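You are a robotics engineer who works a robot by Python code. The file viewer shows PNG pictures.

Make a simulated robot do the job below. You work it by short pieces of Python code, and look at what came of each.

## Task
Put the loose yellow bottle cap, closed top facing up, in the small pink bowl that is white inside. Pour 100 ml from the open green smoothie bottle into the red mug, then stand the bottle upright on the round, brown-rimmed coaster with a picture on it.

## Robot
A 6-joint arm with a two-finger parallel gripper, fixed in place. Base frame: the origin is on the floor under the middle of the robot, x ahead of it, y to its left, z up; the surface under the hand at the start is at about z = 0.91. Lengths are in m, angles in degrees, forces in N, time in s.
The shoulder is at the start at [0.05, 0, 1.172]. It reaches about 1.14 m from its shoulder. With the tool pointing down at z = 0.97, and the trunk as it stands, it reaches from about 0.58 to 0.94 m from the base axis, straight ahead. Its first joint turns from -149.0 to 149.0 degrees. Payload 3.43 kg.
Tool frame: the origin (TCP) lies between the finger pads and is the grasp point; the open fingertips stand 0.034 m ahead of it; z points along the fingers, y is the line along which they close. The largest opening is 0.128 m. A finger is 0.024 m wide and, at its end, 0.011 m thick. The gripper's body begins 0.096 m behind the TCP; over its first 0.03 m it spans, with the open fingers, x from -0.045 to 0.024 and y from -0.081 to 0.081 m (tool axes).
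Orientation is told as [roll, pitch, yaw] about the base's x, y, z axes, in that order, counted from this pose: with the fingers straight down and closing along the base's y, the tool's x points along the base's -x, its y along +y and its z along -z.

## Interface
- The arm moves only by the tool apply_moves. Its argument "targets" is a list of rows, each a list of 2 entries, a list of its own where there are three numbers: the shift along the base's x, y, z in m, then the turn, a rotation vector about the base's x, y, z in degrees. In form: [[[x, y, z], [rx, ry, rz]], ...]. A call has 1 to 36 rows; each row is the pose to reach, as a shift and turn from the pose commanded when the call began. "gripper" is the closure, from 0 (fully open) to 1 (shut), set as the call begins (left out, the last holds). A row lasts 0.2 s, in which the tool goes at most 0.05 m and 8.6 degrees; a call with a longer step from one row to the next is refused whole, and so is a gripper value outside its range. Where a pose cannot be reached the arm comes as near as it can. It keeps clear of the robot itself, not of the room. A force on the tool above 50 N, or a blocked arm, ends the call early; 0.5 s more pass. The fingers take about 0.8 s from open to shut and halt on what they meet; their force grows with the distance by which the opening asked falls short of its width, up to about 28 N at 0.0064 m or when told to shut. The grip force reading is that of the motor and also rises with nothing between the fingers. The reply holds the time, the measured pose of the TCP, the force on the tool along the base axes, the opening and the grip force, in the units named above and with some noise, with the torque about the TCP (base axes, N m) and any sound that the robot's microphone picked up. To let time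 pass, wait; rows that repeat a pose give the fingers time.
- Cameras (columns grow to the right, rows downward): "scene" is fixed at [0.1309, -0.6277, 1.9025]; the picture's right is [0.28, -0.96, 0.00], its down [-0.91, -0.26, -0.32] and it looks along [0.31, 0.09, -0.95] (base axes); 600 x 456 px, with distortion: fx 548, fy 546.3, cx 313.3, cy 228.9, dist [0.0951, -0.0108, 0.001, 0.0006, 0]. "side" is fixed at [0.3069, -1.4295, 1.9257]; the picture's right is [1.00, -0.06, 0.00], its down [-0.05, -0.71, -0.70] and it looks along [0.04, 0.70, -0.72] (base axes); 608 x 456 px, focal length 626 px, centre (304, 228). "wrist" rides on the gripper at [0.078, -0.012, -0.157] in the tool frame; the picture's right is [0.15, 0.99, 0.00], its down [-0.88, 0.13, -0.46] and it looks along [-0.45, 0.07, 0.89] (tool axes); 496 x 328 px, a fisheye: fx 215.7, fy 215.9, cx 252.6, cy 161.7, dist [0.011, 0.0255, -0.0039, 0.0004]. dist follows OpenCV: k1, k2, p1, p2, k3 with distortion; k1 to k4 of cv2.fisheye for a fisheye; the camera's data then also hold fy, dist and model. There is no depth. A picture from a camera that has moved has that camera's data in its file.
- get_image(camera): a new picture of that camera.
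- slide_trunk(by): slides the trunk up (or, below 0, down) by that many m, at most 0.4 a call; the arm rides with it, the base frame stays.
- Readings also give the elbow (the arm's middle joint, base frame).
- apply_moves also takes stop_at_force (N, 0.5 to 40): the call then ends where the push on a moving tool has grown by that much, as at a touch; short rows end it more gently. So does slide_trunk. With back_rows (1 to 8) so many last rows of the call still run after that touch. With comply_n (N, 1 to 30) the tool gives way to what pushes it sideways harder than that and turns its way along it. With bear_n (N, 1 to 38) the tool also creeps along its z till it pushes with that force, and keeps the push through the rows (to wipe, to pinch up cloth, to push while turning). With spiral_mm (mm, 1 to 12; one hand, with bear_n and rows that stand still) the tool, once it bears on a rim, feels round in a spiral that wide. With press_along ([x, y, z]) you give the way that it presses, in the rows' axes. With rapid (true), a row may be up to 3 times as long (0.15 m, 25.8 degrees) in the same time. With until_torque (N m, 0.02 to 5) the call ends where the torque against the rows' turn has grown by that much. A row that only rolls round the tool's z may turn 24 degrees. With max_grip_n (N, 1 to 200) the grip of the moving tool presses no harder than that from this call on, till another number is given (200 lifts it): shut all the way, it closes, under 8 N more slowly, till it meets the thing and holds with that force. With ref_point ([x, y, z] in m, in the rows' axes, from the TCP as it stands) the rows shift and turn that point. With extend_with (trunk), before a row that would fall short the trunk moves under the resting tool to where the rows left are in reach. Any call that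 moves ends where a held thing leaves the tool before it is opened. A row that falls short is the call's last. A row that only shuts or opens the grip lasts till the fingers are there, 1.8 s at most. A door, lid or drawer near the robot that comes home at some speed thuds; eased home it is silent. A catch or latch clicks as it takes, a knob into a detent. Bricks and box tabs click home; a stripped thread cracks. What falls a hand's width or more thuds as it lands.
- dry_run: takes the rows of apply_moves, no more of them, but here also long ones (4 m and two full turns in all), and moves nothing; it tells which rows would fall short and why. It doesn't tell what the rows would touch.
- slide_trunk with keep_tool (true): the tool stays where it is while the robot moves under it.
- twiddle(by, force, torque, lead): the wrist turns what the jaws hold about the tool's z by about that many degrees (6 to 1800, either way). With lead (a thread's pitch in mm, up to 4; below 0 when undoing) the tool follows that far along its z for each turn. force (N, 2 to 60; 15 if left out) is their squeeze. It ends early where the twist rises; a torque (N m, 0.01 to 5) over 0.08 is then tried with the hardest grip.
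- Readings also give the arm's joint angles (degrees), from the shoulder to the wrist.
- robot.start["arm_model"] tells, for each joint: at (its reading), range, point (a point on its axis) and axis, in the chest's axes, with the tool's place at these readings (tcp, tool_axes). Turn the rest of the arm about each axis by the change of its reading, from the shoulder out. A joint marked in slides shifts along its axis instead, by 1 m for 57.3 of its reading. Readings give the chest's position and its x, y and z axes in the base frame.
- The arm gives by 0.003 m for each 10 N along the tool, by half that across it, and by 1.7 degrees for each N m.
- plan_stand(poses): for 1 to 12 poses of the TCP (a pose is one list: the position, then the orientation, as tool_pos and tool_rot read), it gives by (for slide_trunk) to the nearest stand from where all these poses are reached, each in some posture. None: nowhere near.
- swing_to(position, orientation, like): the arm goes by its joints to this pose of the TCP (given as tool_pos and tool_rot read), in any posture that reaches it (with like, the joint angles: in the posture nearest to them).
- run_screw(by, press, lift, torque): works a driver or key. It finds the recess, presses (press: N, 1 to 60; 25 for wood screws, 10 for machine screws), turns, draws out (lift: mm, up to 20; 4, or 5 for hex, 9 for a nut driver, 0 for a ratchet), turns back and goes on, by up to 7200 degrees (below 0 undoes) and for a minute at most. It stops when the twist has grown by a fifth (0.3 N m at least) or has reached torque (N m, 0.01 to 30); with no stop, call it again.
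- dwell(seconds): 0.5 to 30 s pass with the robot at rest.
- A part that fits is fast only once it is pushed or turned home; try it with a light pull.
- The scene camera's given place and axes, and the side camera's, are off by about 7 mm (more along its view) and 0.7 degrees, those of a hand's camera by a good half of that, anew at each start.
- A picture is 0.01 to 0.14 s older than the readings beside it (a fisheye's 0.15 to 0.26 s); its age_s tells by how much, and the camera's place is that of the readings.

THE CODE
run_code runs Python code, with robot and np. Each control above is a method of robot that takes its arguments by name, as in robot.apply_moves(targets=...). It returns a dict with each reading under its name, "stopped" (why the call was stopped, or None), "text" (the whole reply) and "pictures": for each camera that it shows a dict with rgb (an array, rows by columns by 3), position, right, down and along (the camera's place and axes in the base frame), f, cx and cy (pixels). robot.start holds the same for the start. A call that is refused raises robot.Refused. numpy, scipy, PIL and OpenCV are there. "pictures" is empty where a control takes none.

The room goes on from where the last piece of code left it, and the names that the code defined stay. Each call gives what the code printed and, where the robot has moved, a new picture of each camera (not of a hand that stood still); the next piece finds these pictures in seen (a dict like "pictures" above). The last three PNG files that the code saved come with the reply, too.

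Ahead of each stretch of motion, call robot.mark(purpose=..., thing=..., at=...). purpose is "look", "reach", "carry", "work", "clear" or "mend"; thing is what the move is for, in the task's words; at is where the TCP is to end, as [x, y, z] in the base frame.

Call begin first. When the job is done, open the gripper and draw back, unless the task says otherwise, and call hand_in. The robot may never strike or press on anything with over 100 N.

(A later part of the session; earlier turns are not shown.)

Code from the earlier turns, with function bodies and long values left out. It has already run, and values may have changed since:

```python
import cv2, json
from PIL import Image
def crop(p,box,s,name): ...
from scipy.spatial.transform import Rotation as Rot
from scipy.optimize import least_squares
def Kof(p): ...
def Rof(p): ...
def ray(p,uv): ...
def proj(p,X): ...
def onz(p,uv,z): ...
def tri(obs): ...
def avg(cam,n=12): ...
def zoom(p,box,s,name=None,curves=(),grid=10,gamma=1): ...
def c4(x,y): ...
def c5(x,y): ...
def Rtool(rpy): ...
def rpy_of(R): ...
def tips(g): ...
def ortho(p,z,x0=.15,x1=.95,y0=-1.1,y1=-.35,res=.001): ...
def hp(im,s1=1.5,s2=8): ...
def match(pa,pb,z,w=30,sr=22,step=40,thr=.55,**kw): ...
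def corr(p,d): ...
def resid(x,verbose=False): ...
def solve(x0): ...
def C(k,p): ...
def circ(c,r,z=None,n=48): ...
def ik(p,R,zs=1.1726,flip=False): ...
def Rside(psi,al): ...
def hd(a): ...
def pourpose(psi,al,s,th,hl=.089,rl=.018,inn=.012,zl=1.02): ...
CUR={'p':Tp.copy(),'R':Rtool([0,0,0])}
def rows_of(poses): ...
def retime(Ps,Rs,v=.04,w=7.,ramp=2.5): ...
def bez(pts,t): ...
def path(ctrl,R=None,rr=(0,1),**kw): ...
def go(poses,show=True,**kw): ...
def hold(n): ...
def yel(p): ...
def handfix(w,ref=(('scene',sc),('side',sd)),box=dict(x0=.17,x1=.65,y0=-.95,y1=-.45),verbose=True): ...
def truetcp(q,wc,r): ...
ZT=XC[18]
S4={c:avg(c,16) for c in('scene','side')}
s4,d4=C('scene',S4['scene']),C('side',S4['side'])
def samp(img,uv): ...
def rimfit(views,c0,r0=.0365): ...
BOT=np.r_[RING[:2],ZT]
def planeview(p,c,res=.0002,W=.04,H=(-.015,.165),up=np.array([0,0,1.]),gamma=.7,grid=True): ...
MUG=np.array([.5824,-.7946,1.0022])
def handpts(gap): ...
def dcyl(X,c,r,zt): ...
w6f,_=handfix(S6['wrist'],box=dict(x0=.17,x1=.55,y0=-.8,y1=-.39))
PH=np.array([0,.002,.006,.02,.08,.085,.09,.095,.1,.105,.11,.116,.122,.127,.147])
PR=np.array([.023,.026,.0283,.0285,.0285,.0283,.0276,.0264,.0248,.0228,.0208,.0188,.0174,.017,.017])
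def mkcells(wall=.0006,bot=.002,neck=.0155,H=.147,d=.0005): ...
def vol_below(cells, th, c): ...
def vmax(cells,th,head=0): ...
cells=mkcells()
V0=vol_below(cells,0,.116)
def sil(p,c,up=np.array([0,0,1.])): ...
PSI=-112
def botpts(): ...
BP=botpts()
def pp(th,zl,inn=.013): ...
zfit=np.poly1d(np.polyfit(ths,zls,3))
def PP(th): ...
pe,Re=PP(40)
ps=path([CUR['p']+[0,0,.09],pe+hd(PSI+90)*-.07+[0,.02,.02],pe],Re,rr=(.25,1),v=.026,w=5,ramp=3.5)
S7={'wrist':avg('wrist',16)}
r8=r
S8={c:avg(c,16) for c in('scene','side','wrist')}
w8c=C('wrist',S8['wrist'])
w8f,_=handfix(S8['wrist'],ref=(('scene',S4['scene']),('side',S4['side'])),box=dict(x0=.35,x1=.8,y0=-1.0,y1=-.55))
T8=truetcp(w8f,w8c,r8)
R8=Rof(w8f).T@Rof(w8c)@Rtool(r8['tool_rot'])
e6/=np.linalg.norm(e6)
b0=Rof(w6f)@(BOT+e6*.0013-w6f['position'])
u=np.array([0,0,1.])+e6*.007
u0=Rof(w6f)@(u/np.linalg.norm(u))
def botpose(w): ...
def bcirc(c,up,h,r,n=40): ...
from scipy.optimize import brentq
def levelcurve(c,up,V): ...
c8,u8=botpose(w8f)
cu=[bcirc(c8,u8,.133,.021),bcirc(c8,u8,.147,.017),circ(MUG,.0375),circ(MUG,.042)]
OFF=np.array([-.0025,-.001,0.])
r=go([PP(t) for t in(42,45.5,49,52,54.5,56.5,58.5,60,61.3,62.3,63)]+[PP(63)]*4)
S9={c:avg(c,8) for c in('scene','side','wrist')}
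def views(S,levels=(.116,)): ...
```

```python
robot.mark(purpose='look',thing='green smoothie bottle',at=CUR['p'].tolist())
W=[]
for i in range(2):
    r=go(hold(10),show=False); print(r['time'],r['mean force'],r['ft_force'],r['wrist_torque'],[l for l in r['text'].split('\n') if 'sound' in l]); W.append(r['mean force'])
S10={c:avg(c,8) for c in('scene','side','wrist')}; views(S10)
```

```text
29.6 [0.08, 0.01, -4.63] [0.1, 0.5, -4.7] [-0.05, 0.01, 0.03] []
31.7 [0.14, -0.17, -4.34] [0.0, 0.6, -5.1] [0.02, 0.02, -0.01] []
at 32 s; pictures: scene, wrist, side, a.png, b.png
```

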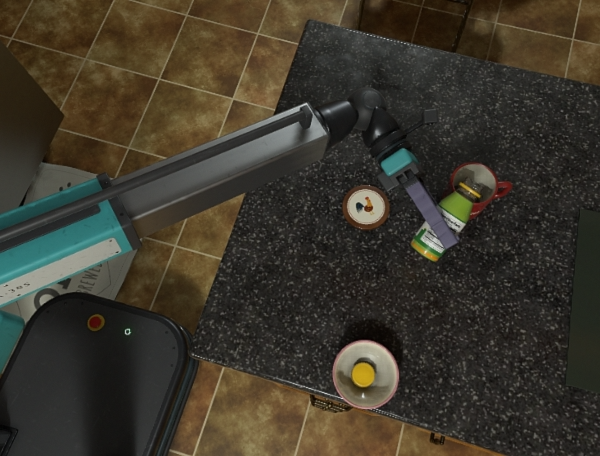

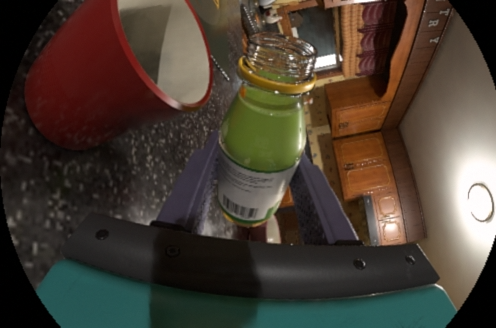

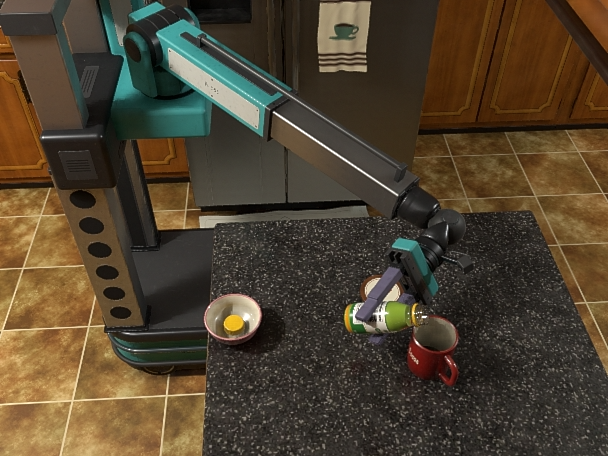

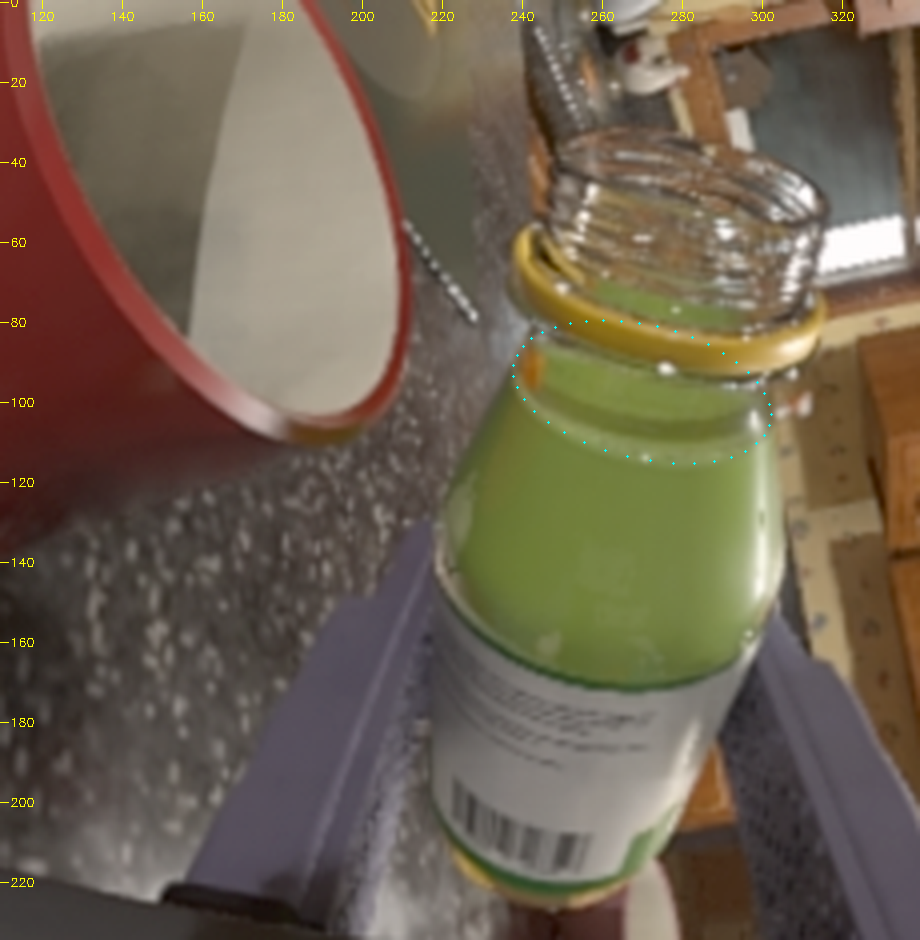

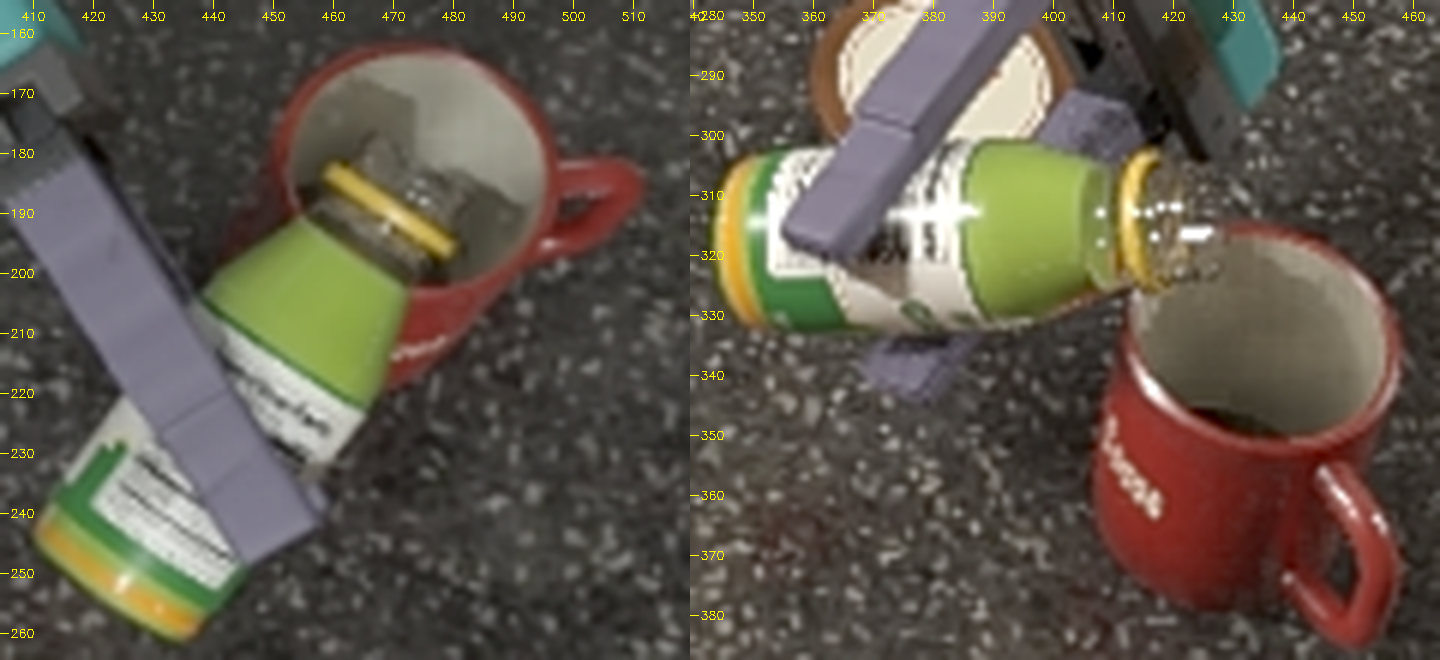

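```python
def fixw(S): return handfix(S['wrist'],ref=(('scene',S4['scene']),('side',S4['side'])),box=dict(x0=.35,x1=.8,y0=-1.0,y1=-.55))
w=C('wrist',S10['wrist']); c,u=botpose(w); th=np.degrees(np.arccos(u[2])); print('tilt by readings',th, 'earlier readings vs fix',np.degrees(np.arccos(botpose(w8c)[1][2])),np.degrees(np.arccos(u8[2])))
for ht in(.117,.119,.121,.123,.125):
    t=np.radians(62.7); V=vol_below(cells,62.7,ht*np.cos(t)-np.interp(ht,cells[0],cells[1])*np.sin(t))
    print(ht,round(V,1),'onset',round(brentq(lambda a:vmax(cells,a)-V,50,95),1),'100ml',round(brentq(lambda a:vmax(cells,a)-V+100,50,95),1))
ims=[zoom(w,(222,60,272,130),12,gamma=.7)]
for V in(200,210): ims.append(zoom(w,(222,60,272,130),12,gamma=.7,curves=[levelcurve(c,u,V)]))
Image.fromarray(np.hstack(ims)).resize((1500,700)).save('a.png')
```

```text
tilt by readings 62.19573424713936 earlier readings vs fix 39.32894344906437 39.701840709656324
0.117 185.5 onset 74.3 100ml 84.8
0.119 191.1 onset 73.7 100ml 84.2
0.121 196.6 onset 73.0 100ml 83.7
0.123 201.5 onset 72.3 100ml 83.2
0.125 205.7 onset 71.7 100ml 82.7
at 32 s; pictures: a.png
```

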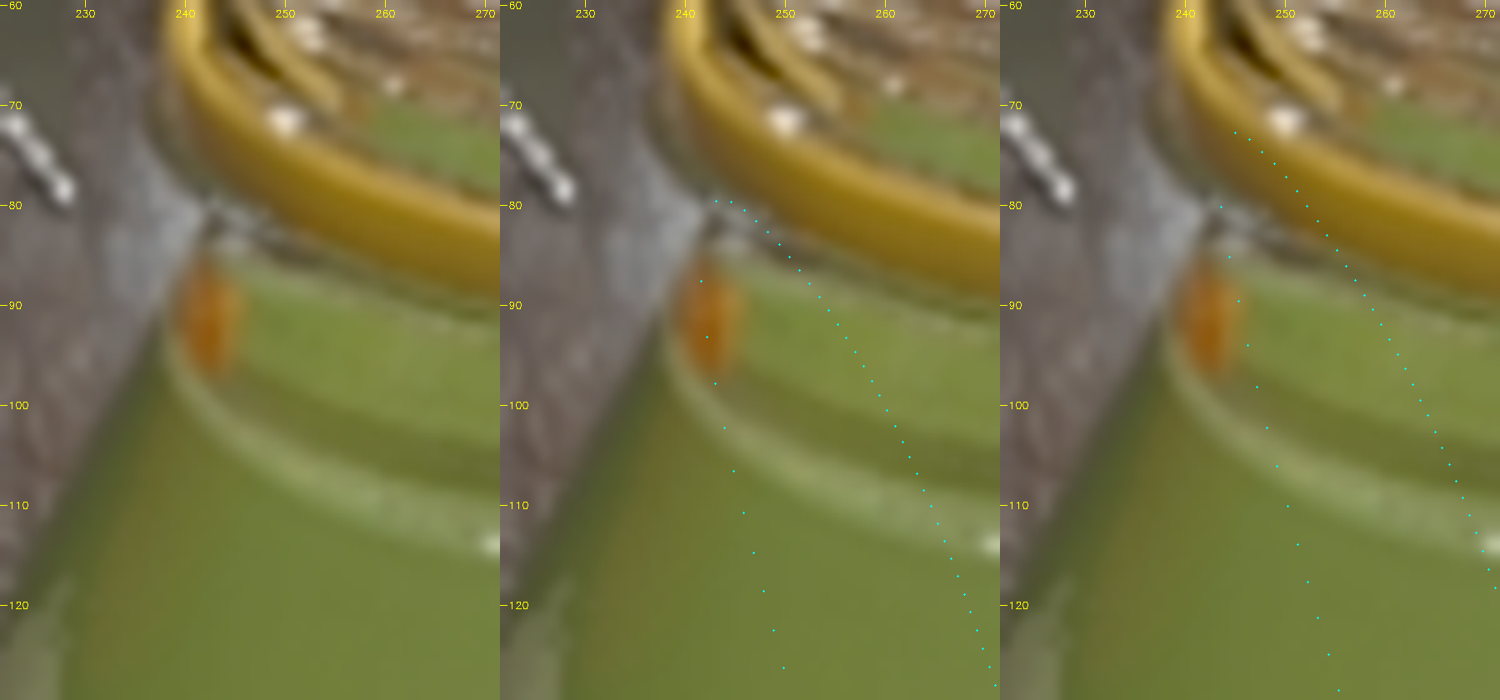

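```python
robot.mark(purpose='work',thing='green smoothie bottle',at=PP(84)[0].tolist())
r=go([PP(t) for t in(64,66,68,69.6,70.8,71.6,72)]+[PP(72)]*24)
r11=r; S11={c:avg(c,16) for c in('scene','side','wrist')}; views(S11,levels=())
w=C('wrist',S11['wrist']); c,u=botpose(w); print(np.degrees(np.arccos(u[2])))
ims=[zoom(w,(225,25,285,115),10,gamma=.7),zoom(w,(225,25,285,115),10,gamma=.7,curves=[levelcurve(c,u,195)])]
Image.fromarray(np.hstack(ims)).save('c.png')
```

```text
time: 38.0
tool_pos: [0.484, -0.7558, 1.0143]
tool_rot: [83.0, 16.6, 135.0]
ft_force: [0.0, 0.1, -3.7]
mean force: [0.04, -0.02, -4.53]
wrist_torque: [0.02, 0.02, -0.05]
finger_gap: 0.0543
grip_force: 13.8
joint angles: [43.9, 81.3, 0.0, 18.5, -83.5, -88.1, -154.7]
elbow: [0.5793, -0.5113, 1.0603]
joints allow a turn about the tool's z of: [320.0, -10.0]
trunk travel left (down, up): [-0.647, 0.063]
chest position: [0.0009, -0.0004, 1.1726]
chest axes: [[1.0, 0.0, -0.0001], [0.0, 1.0, 0.0003], [0.0001, -0.0003, 1.0]]
71.3170028954284
at 38 s; pictures: scene, wrist, side, a.png, b.png, c.png
```

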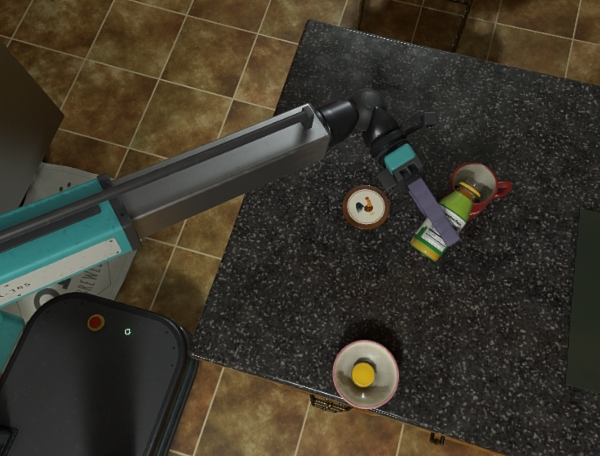

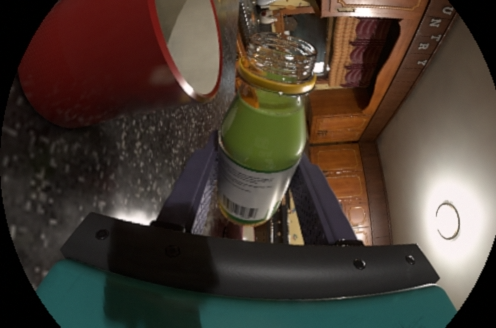

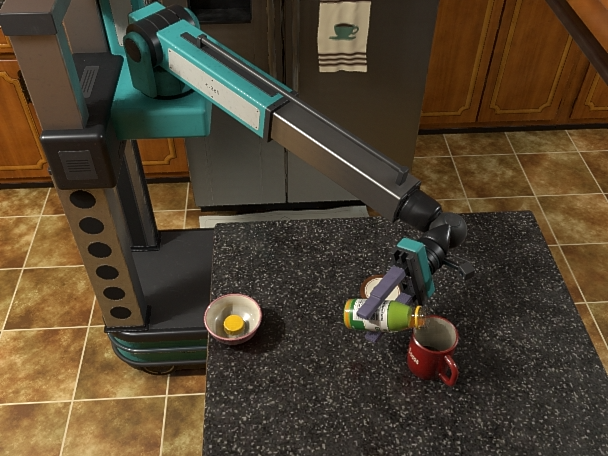

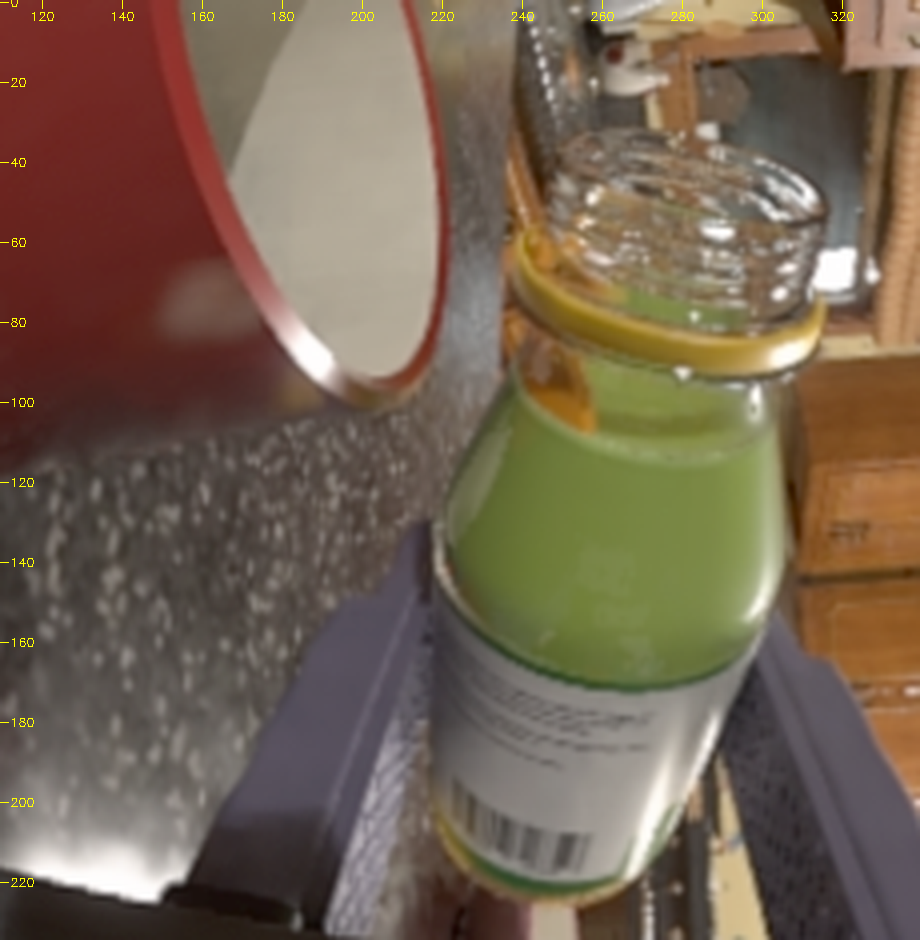

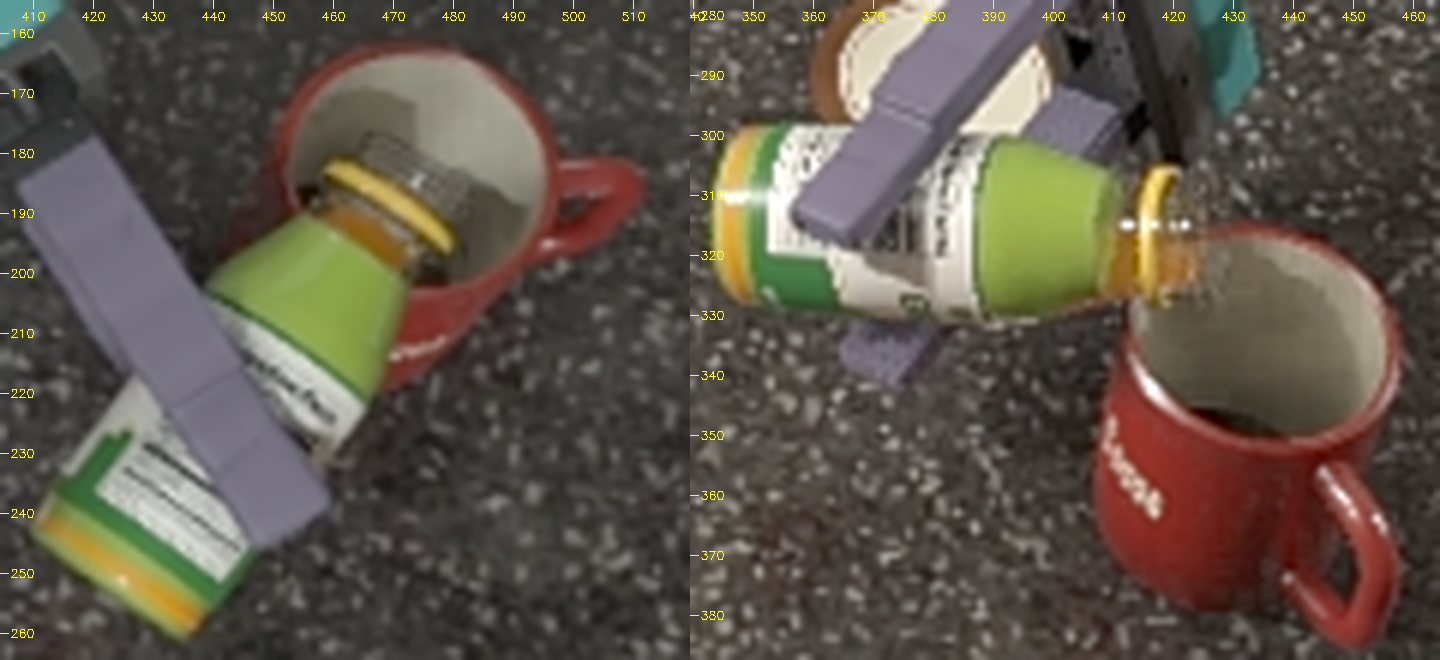

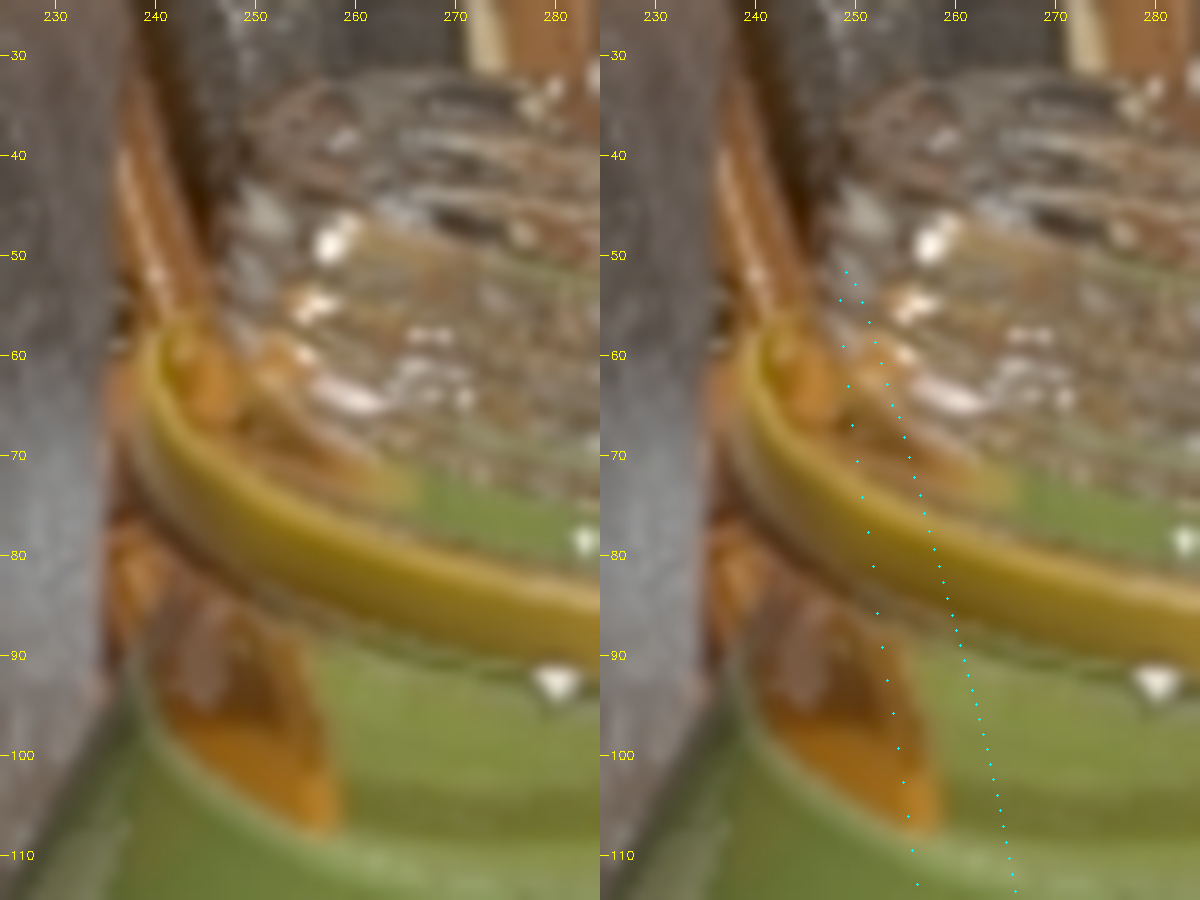

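```python
r=go([PP(t) for t in(73,74.2,75.3,76.3,77.2,78,78.6,79.1,79.5)]+[PP(79.5)]*12)
r12=r; S12={c:avg(c,16) for c in('scene','side','wrist')}; views(S12,levels=())
w=C('wrist',S12['wrist']); c,u=botpose(w); th=np.degrees(np.arccos(u[2])); print(th,196-vmax(cells,th))
ims=[zoom(w,(225,25,285,115),10,gamma=.7),zoom(w,(225,25,285,115),10,gamma=.7,curves=[levelcurve(c,u,vmax(cells,th))])]
Image.fromarray(np.hstack(ims)).save('c.png')
```

```text
time: 42.3
tool_pos: [0.4819, -0.7575, 1.0217]
tool_rot: [85.9, 9.9, 135.8]
ft_force: [0.2, 0.3, -3.1]
mean force: [0.22, 0.0, -4.18]
wrist_torque: [0.04, 0.0, 0.0]
finger_gap: 0.0543
grip_force: 13.7
joint angles: [43.9, 81.0, 0.0, 18.6, -86.2, -89.1, -160.9]
elbow: [0.577, -0.512, 1.0544]
joints allow a turn about the tool's z of: [330.0, -10.0]
trunk travel left (down, up): [-0.647, 0.063]
chest position: [0.0009, -0.0003, 1.1726]
chest axes: [[1.0, 0.0, -0.0001], [0.0, 1.0, 0.0003], [0.0001, -0.0003, 1.0]]
78.49175256166599 49.03155757091827
at 44 s; pictures: scene, wrist, side, a.png, b.png, c.png
```

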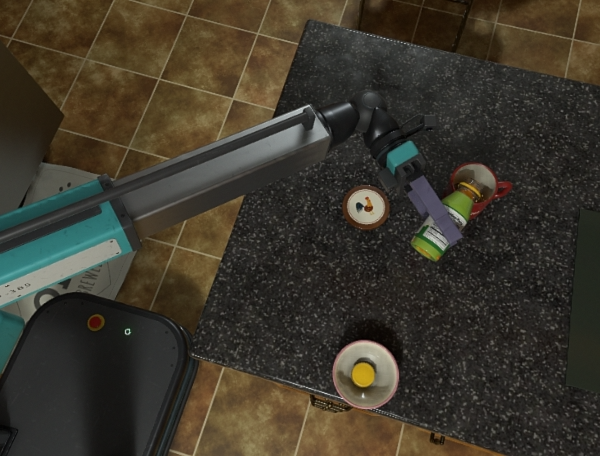

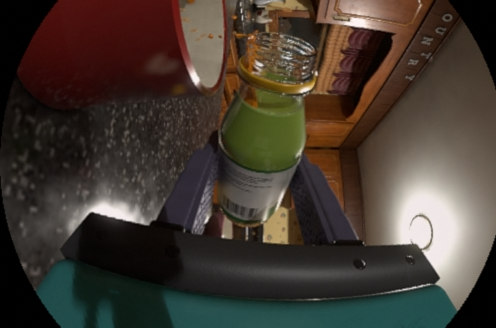

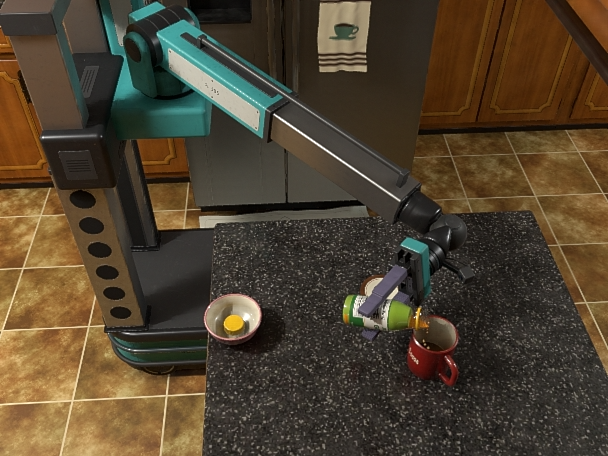

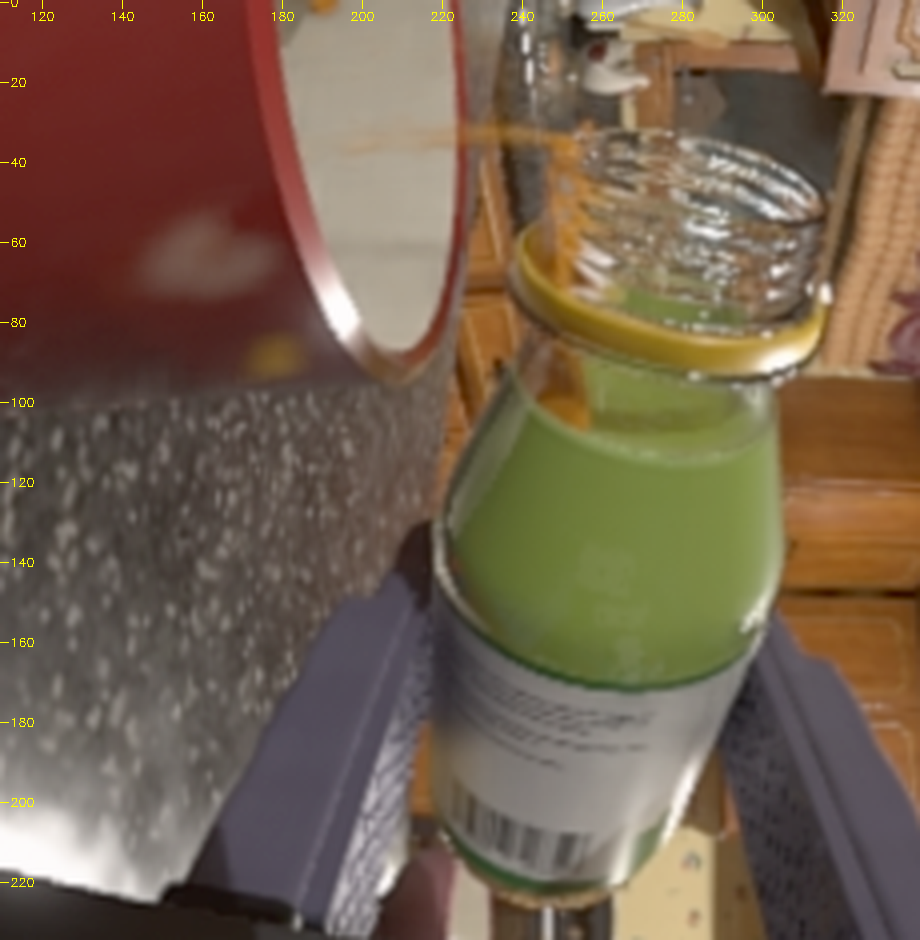

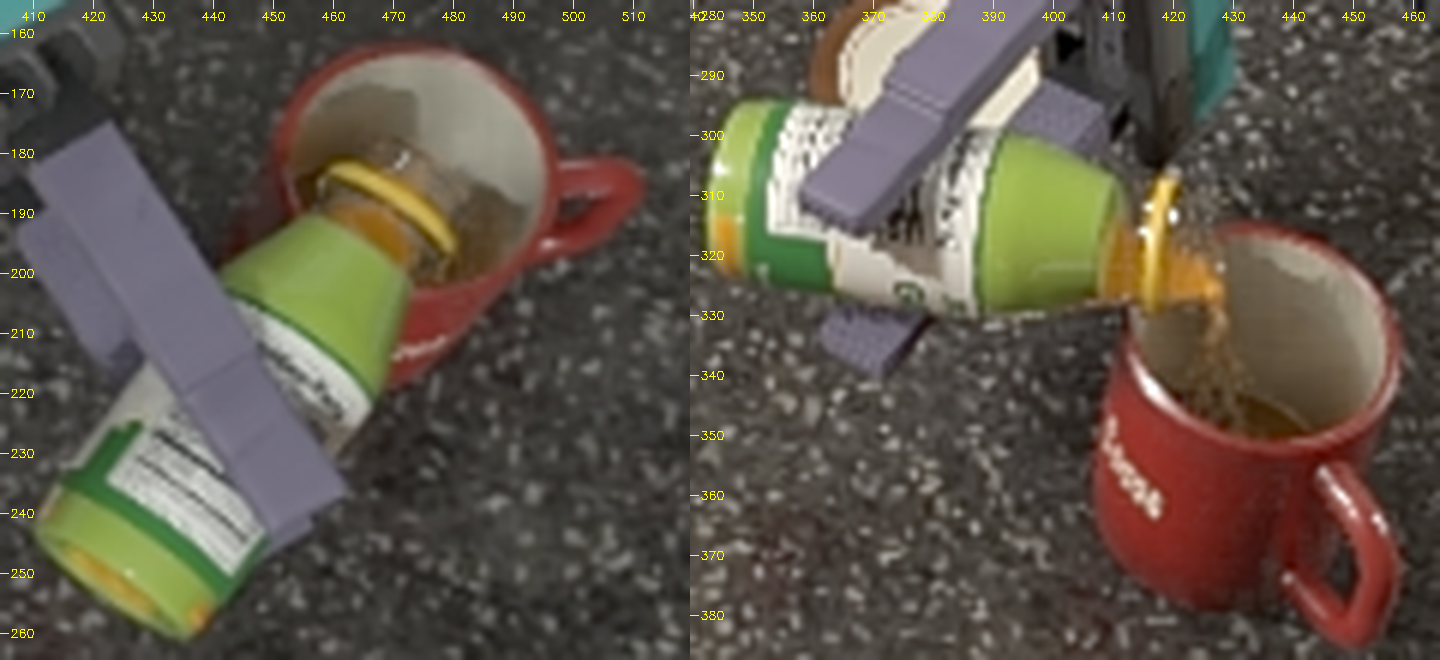

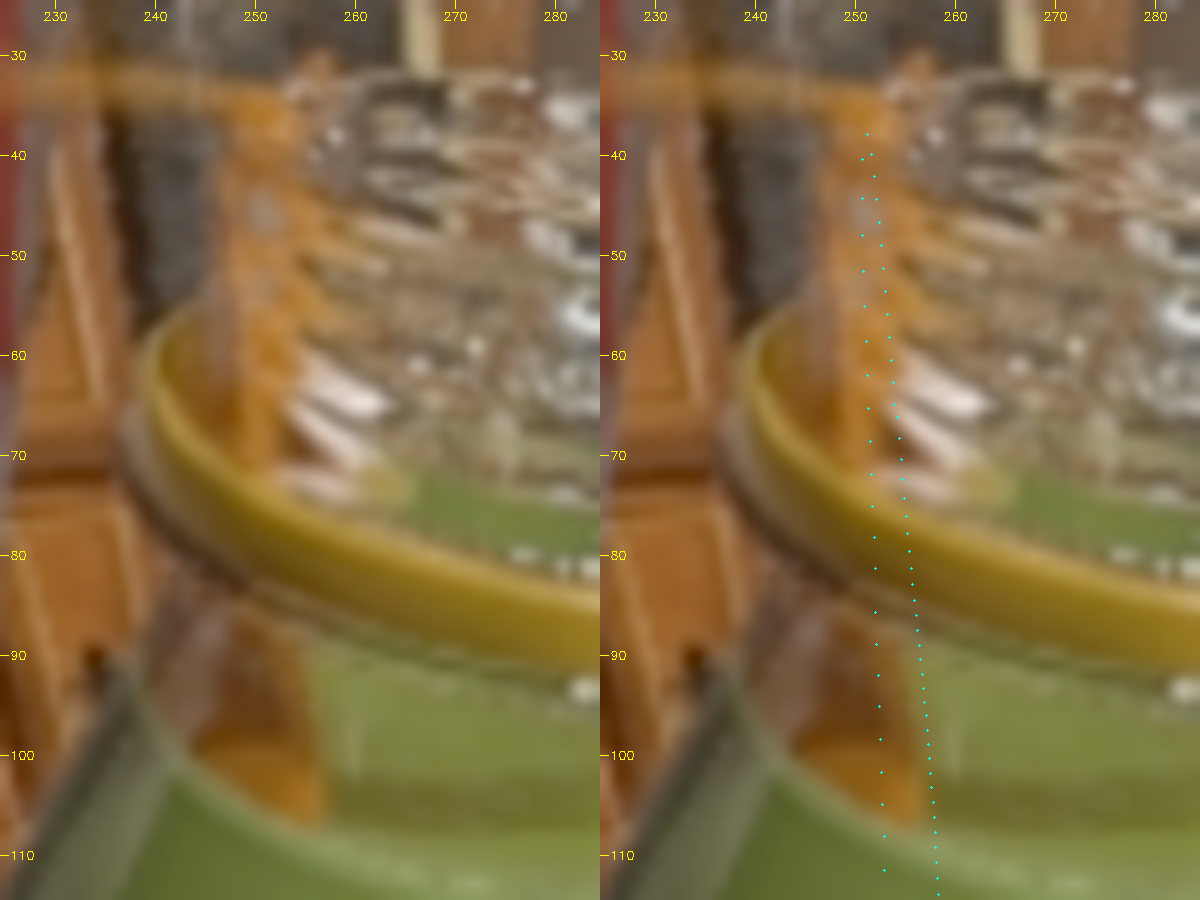

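```python
import time; time.sleep(1.5)
S13={c:avg(c,16) for c in('scene','side','wrist')}
def mugfix(w):
    # refine a wrist view on the table texture near the mug
    return handfix(w,ref=(('scene',S4['scene']),('side',S4['side'])),box=dict(x0=.35,x1=.8,y0=-1.0,y1=-.55))[0]
Image.fromarray(np.hstack([planeview(p,np.r_[MUG[:2],ZT],W=.05,H=(-.03,.12)) for p in(w8f,C('wrist',S10['wrist']),d4)])).save('a.png')
def unwrap(p,rf,a0,a1,gamma=.6):
    an=np.radians(np.linspace(a0,a1,420)); hs=np.arange(.06,-.005,-.0001); A,H=np.meshgrid(an,hs); Rr=rf(H)
    uv=proj(p,np.c_[(MUG[0]+Rr*np.cos(A)).ravel(),(MUG[1]+Rr*np.sin(A)).ravel(),ZT+H.ravel()]).astype(np.float32)
    f=cv2.remap(p['rgbf'].astype(np.float32),uv[:,0].reshape(A.shape),uv[:,1].reshape(A.shape),cv2.INTER_CUBIC)
    im=(255*(np.clip(f,0,255)/255)**gamma).astype(np.uint8)
    for h in np.arange(0,.06,.005):
        y=int(round((.06-h)/.0001)); cv2.putText(im,str(int(round(h*1000))),(0,y+4),0,.4,(255,255,0),1)
        for x in range(30,420,60): cv2.circle(im,(x,y),1,(0,255,255),-1)
    return im,f,hs
rf=lambda h:.0365+0*h
s13,d13=C('scene',S13['scene']),C('side',S13['side'])
Image.fromarray(np.vstack([np.hstack([unwrap(d4,rf,6,126)[0],unwrap(d13,rf,6,126)[0]]),np.hstack([unwrap(s4,rf,-100,60)[0],unwrap(s13,rf,-100,60)[0]])])).save('b.png')
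Image.fromarray(np.hstack([zoom(s13,(445,158,505,213),11,gamma=.6),zoom(d13,(405,305,465,360),11,gamma=.6)])).save('c.png')
```

```text
at 47 s; pictures: a.png, b.png, c.png
```

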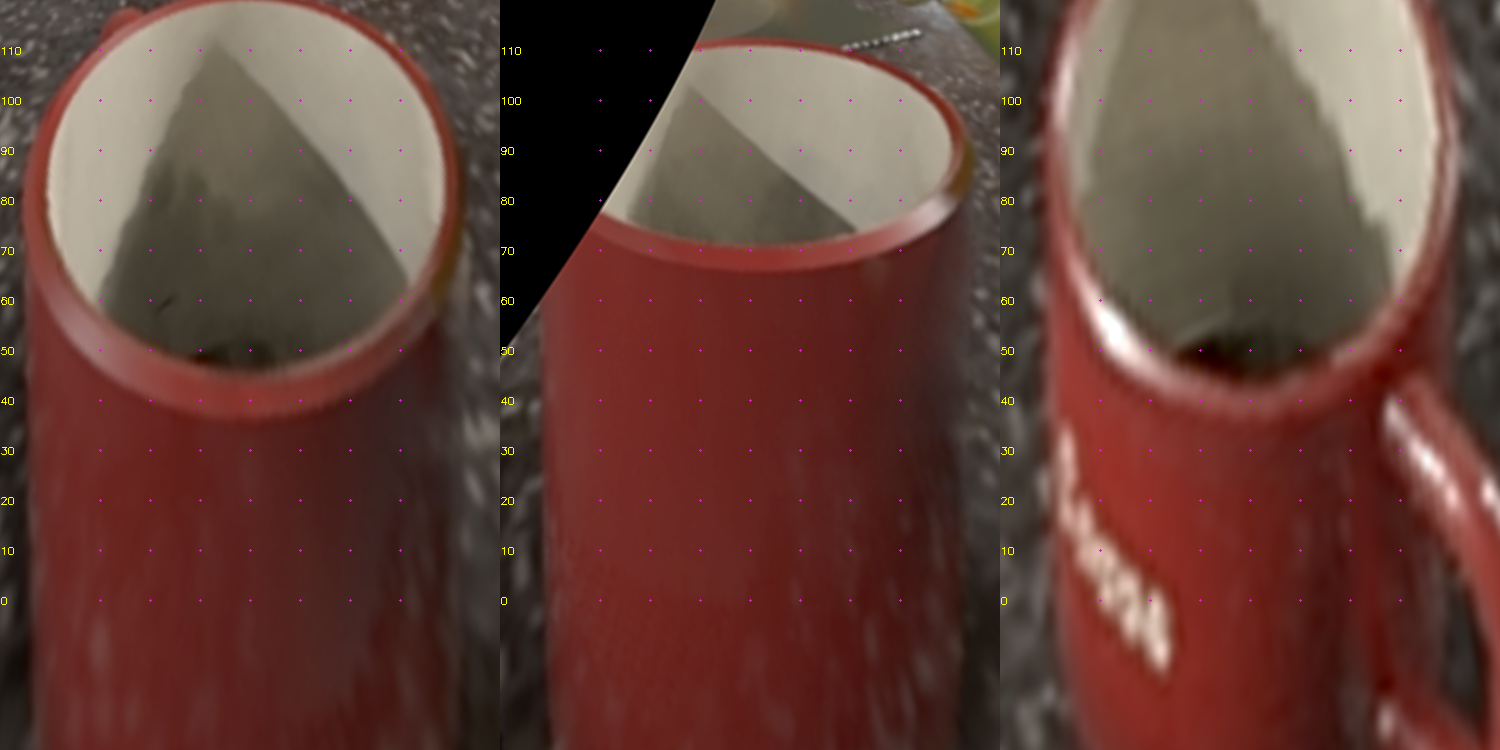

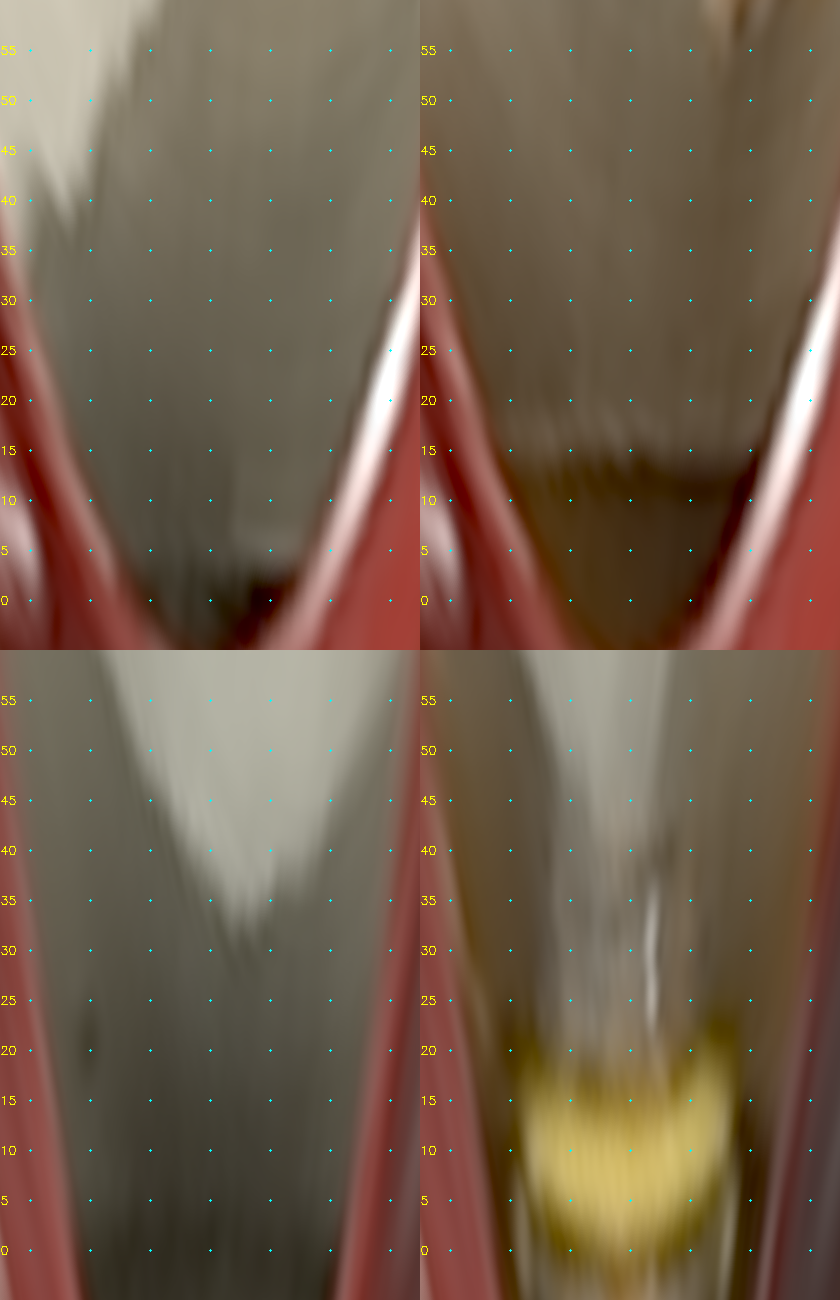

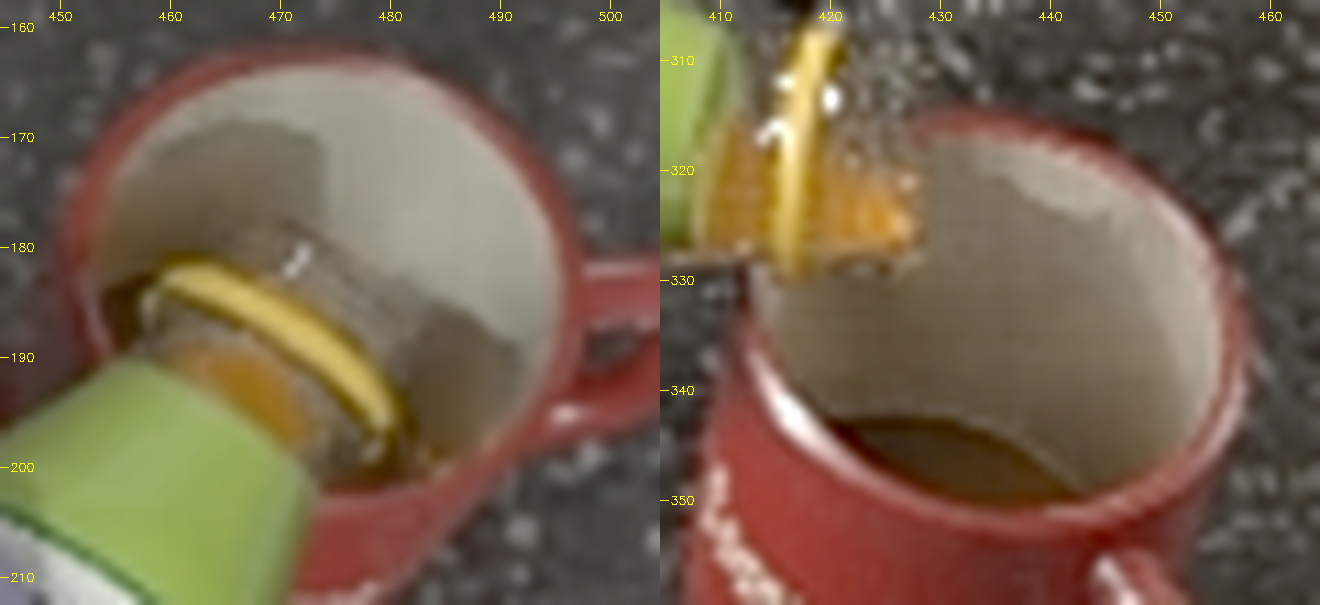

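```python
def darkspot(p,uv,w=3):
    g=p['rgbf'].mean(2).astype(np.float32); d=cv2.GaussianBlur(g,(0,0),2.5)-cv2.GaussianBlur(g,(0,0),.6)
    u,v=int(round(uv[0])),int(round(uv[1])); q=d[v-w:v+w+1,u-w:u+w+1]; q=np.clip(q-.4*q.max(),0,None); Y,X=np.mgrid[-w:w+1,-w:w+1]
    return np.array([u+(q*X).sum()/q.sum(),v+(q*Y).sum()/q.sum()])
a=darkspot(s4,(482,196.7),2);b=darkspot(w8f,(91.3,103.7)); X,e=tri([(s4,a),(w8f,b)]); print(a,b,X,e)
def rimfit2(views,c0,r0=.0375):
    obs=[]
    for p in views:
        g=p['rgbf']; red=(g[...,0]-g[...,1])/(g[...,0]+g[...,1]+10)
        for t in np.linspace(0,2*np.pi,48,endpoint=False):
            rs=np.linspace(r0-.005,r0+.003,65); uv=proj(p,c0+np.outer(rs,[np.cos(t),np.sin(t),0])); v=samp(g[...,1],uv)
            i=np.argmin(np.gradient(v))
            if v[0]>100 and v.max()<v[0]+25 and 3<i<61: obs.append((p,uv[i]))
    f=lambda x:[np.linalg.norm(onz(p,uv,x[2])[0,:2]-x[:2])-x[3] for p,uv in obs]
    s=least_squares(f,np.r_[c0,r0],loss='soft_l1',f_scale=.0003,x_scale=.001); return s.x,len(obs),np.std(s.fun)
x,n,e=rimfit2([s4,d4,w8f],MUG); print(x,n,e); print('mark radius',np.linalg.norm(X[:2]-x[:2]),np.linalg.norm(X[:2]-MUG[:2]),'h',X[2]-ZT)
print('D',np.linalg.norm(w8f['position'][:2]-MUG[:2]))
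def level(p,r,a0,a1,lo,hi):
    _,f,hs=unwrap(p,lambda h:r+0*h,a0,a1); v=f.mean(2).mean(1); dv=np.gradient(cv2.GaussianBlur(v[:,None],(0,0),8)[:,0]); m=(hs>lo)&(hs<hi); return hs[m][np.argmin(dv[m])]
for rr in(.0335,.0345,.0355,.0365):
    f0=level(d4,rr,55,85,0,.012); l=level(d13,rr,45,90,.008,.03)
    print(rr,'side floor',round(f0,4),'level',round(l,4),'ml',round(np.pi*rr*rr*(l-f0)*1e6,1),'scene floor',round(level(s4,rr,-60,20,-.004,.012),4),'scene level',round(level(s13,rr,25,35,.005,.03),4),round(level(s13,rr,-80,-70,.005,.03),4))
zoom(w8f,(40,15,200,200),6,'a.png',curves=[circ(x,x[3]),circ(x,.0415,x[2]-.002),circ(x,.039,ZT+.005),circ(x,.0355,ZT+.005)],grid=20,gamma=.7)
```

```text
[482.         196.53094741] [ 91.04004601 104.17755388] [ 0.59597493 -0.82814814  0.9310056 ] [array([ 0.2, -0.1]), array([0.2, 0.5])]
[ 0.58278578 -0.79482946  1.00405765  0.03696626] 66 0.0006420406288570622
mark radius 0.0358341706811997 0.036190557536384504 h 0.022590442518869547
D 0.10428736887397223
0.0335 side floor 0.0075 level 0.019 ml 40.5 scene floor 0.0099 scene level 0.0227 0.0207
0.0345 side floor 0.0061 level 0.0176 ml 43.0 scene floor 0.0078 scene level 0.0201 0.0183
0.0355 side floor 0.0047 level 0.0162 ml 45.5 scene floor 0.0058 scene level 0.0173 0.0238
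0.0365 side floor 0.0033 level 0.0148 ml 48.1 scene floor 0.0038 scene level 0.0139 0.0212
at 47 s; pictures: a.png
```

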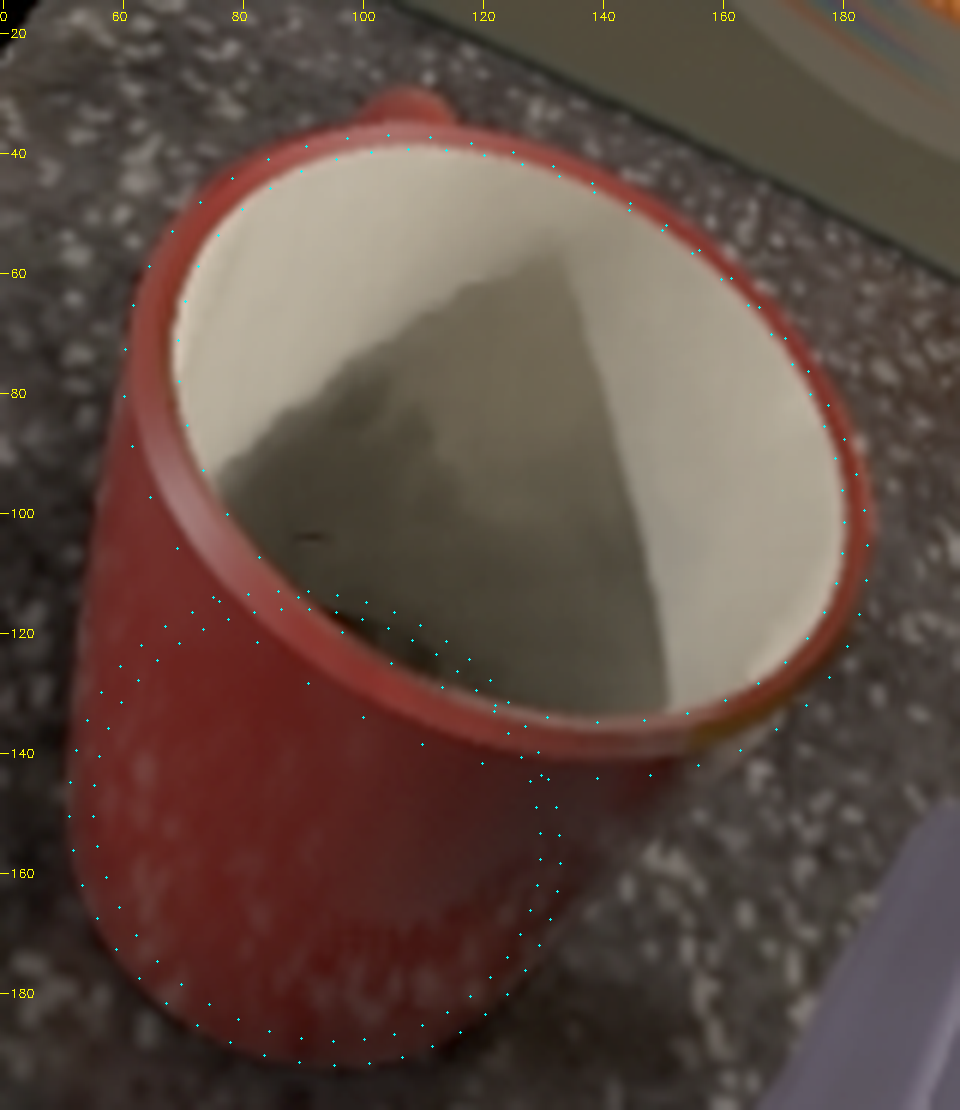

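```python
r=go([PP(t) for t in(80.4,81.5,82.5,83.3,84,84.5,84.8)]+[PP(84.8)]*18,show=False); print(r['time'],r['mean force'],r['stopped'])
r=go(hold(20)); r14=r
S14={c:avg(c,12) for c in('side','scene','wrist')}; views(S14,levels=())
s14,d14=C('scene',S14['scene']),C('side',S14['side'])
w=C('wrist',S14['wrist']); c,u=botpose(w); th=np.degrees(np.arccos(u[2])); print(th,196-vmax(cells,th), 'before',np.degrees(np.arccos(botpose(C('wrist',S13['wrist']))[1][2])))
for rr in(.0355,.036,.0365):
    f0=level(d4,rr,55,85,0,.012); l=level(d14,rr,45,90,.018,.04)
    print(rr,'floor',round(f0,4),'level',round(l,4),'ml',round(np.pi*rr*rr*(l-f0)*1e6,1))
Image.fromarray(np.hstack([zoom(s14,(445,158,505,213),11,gamma=.6),zoom(d14,(405,305,465,360),11,gamma=.6,curves=[circ(MUG,.036,ZT+.0286)])])).save('c.png')
```

```text
51.9 [-0.03, -0.03, -3.74] None
time: 56.0
tool_pos: [0.4845, -0.7556, 1.0275]
tool_rot: [87.9, 5.0, 135.9]
ft_force: [0.6, 0.0, -2.4]
mean force: [-0.08, -0.13, -3.61]
wrist_torque: [0.01, 0.03, -0.04]
finger_gap: 0.0543
grip_force: 14.2
joint angles: [43.8, 80.9, 0.0, 18.7, -87.9, -89.8, -165.8]
elbow: [0.5844, -0.5088, 1.0542]
joints allow a turn about the tool's z of: [330.0, 0.0]
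trunk travel left (down, up): [-0.647, 0.063]
chest position: [0.0009, -0.0003, 1.1726]
chest axes: [[1.0, 0.0, -0.0001], [0.0, 1.0, 0.0003], [0.0001, -0.0003, 1.0]]
83.92305367138171 101.93881892618485 before 78.49175256166599
0.0355 floor 0.0047 level 0.031 ml 104.1
0.036 floor 0.004 level 0.0303 ml 107.1
0.0365 floor 0.0033 level 0.0296 ml 110.1
at 56 s; pictures: scene, wrist, side, a.png, b.png, c.png
```

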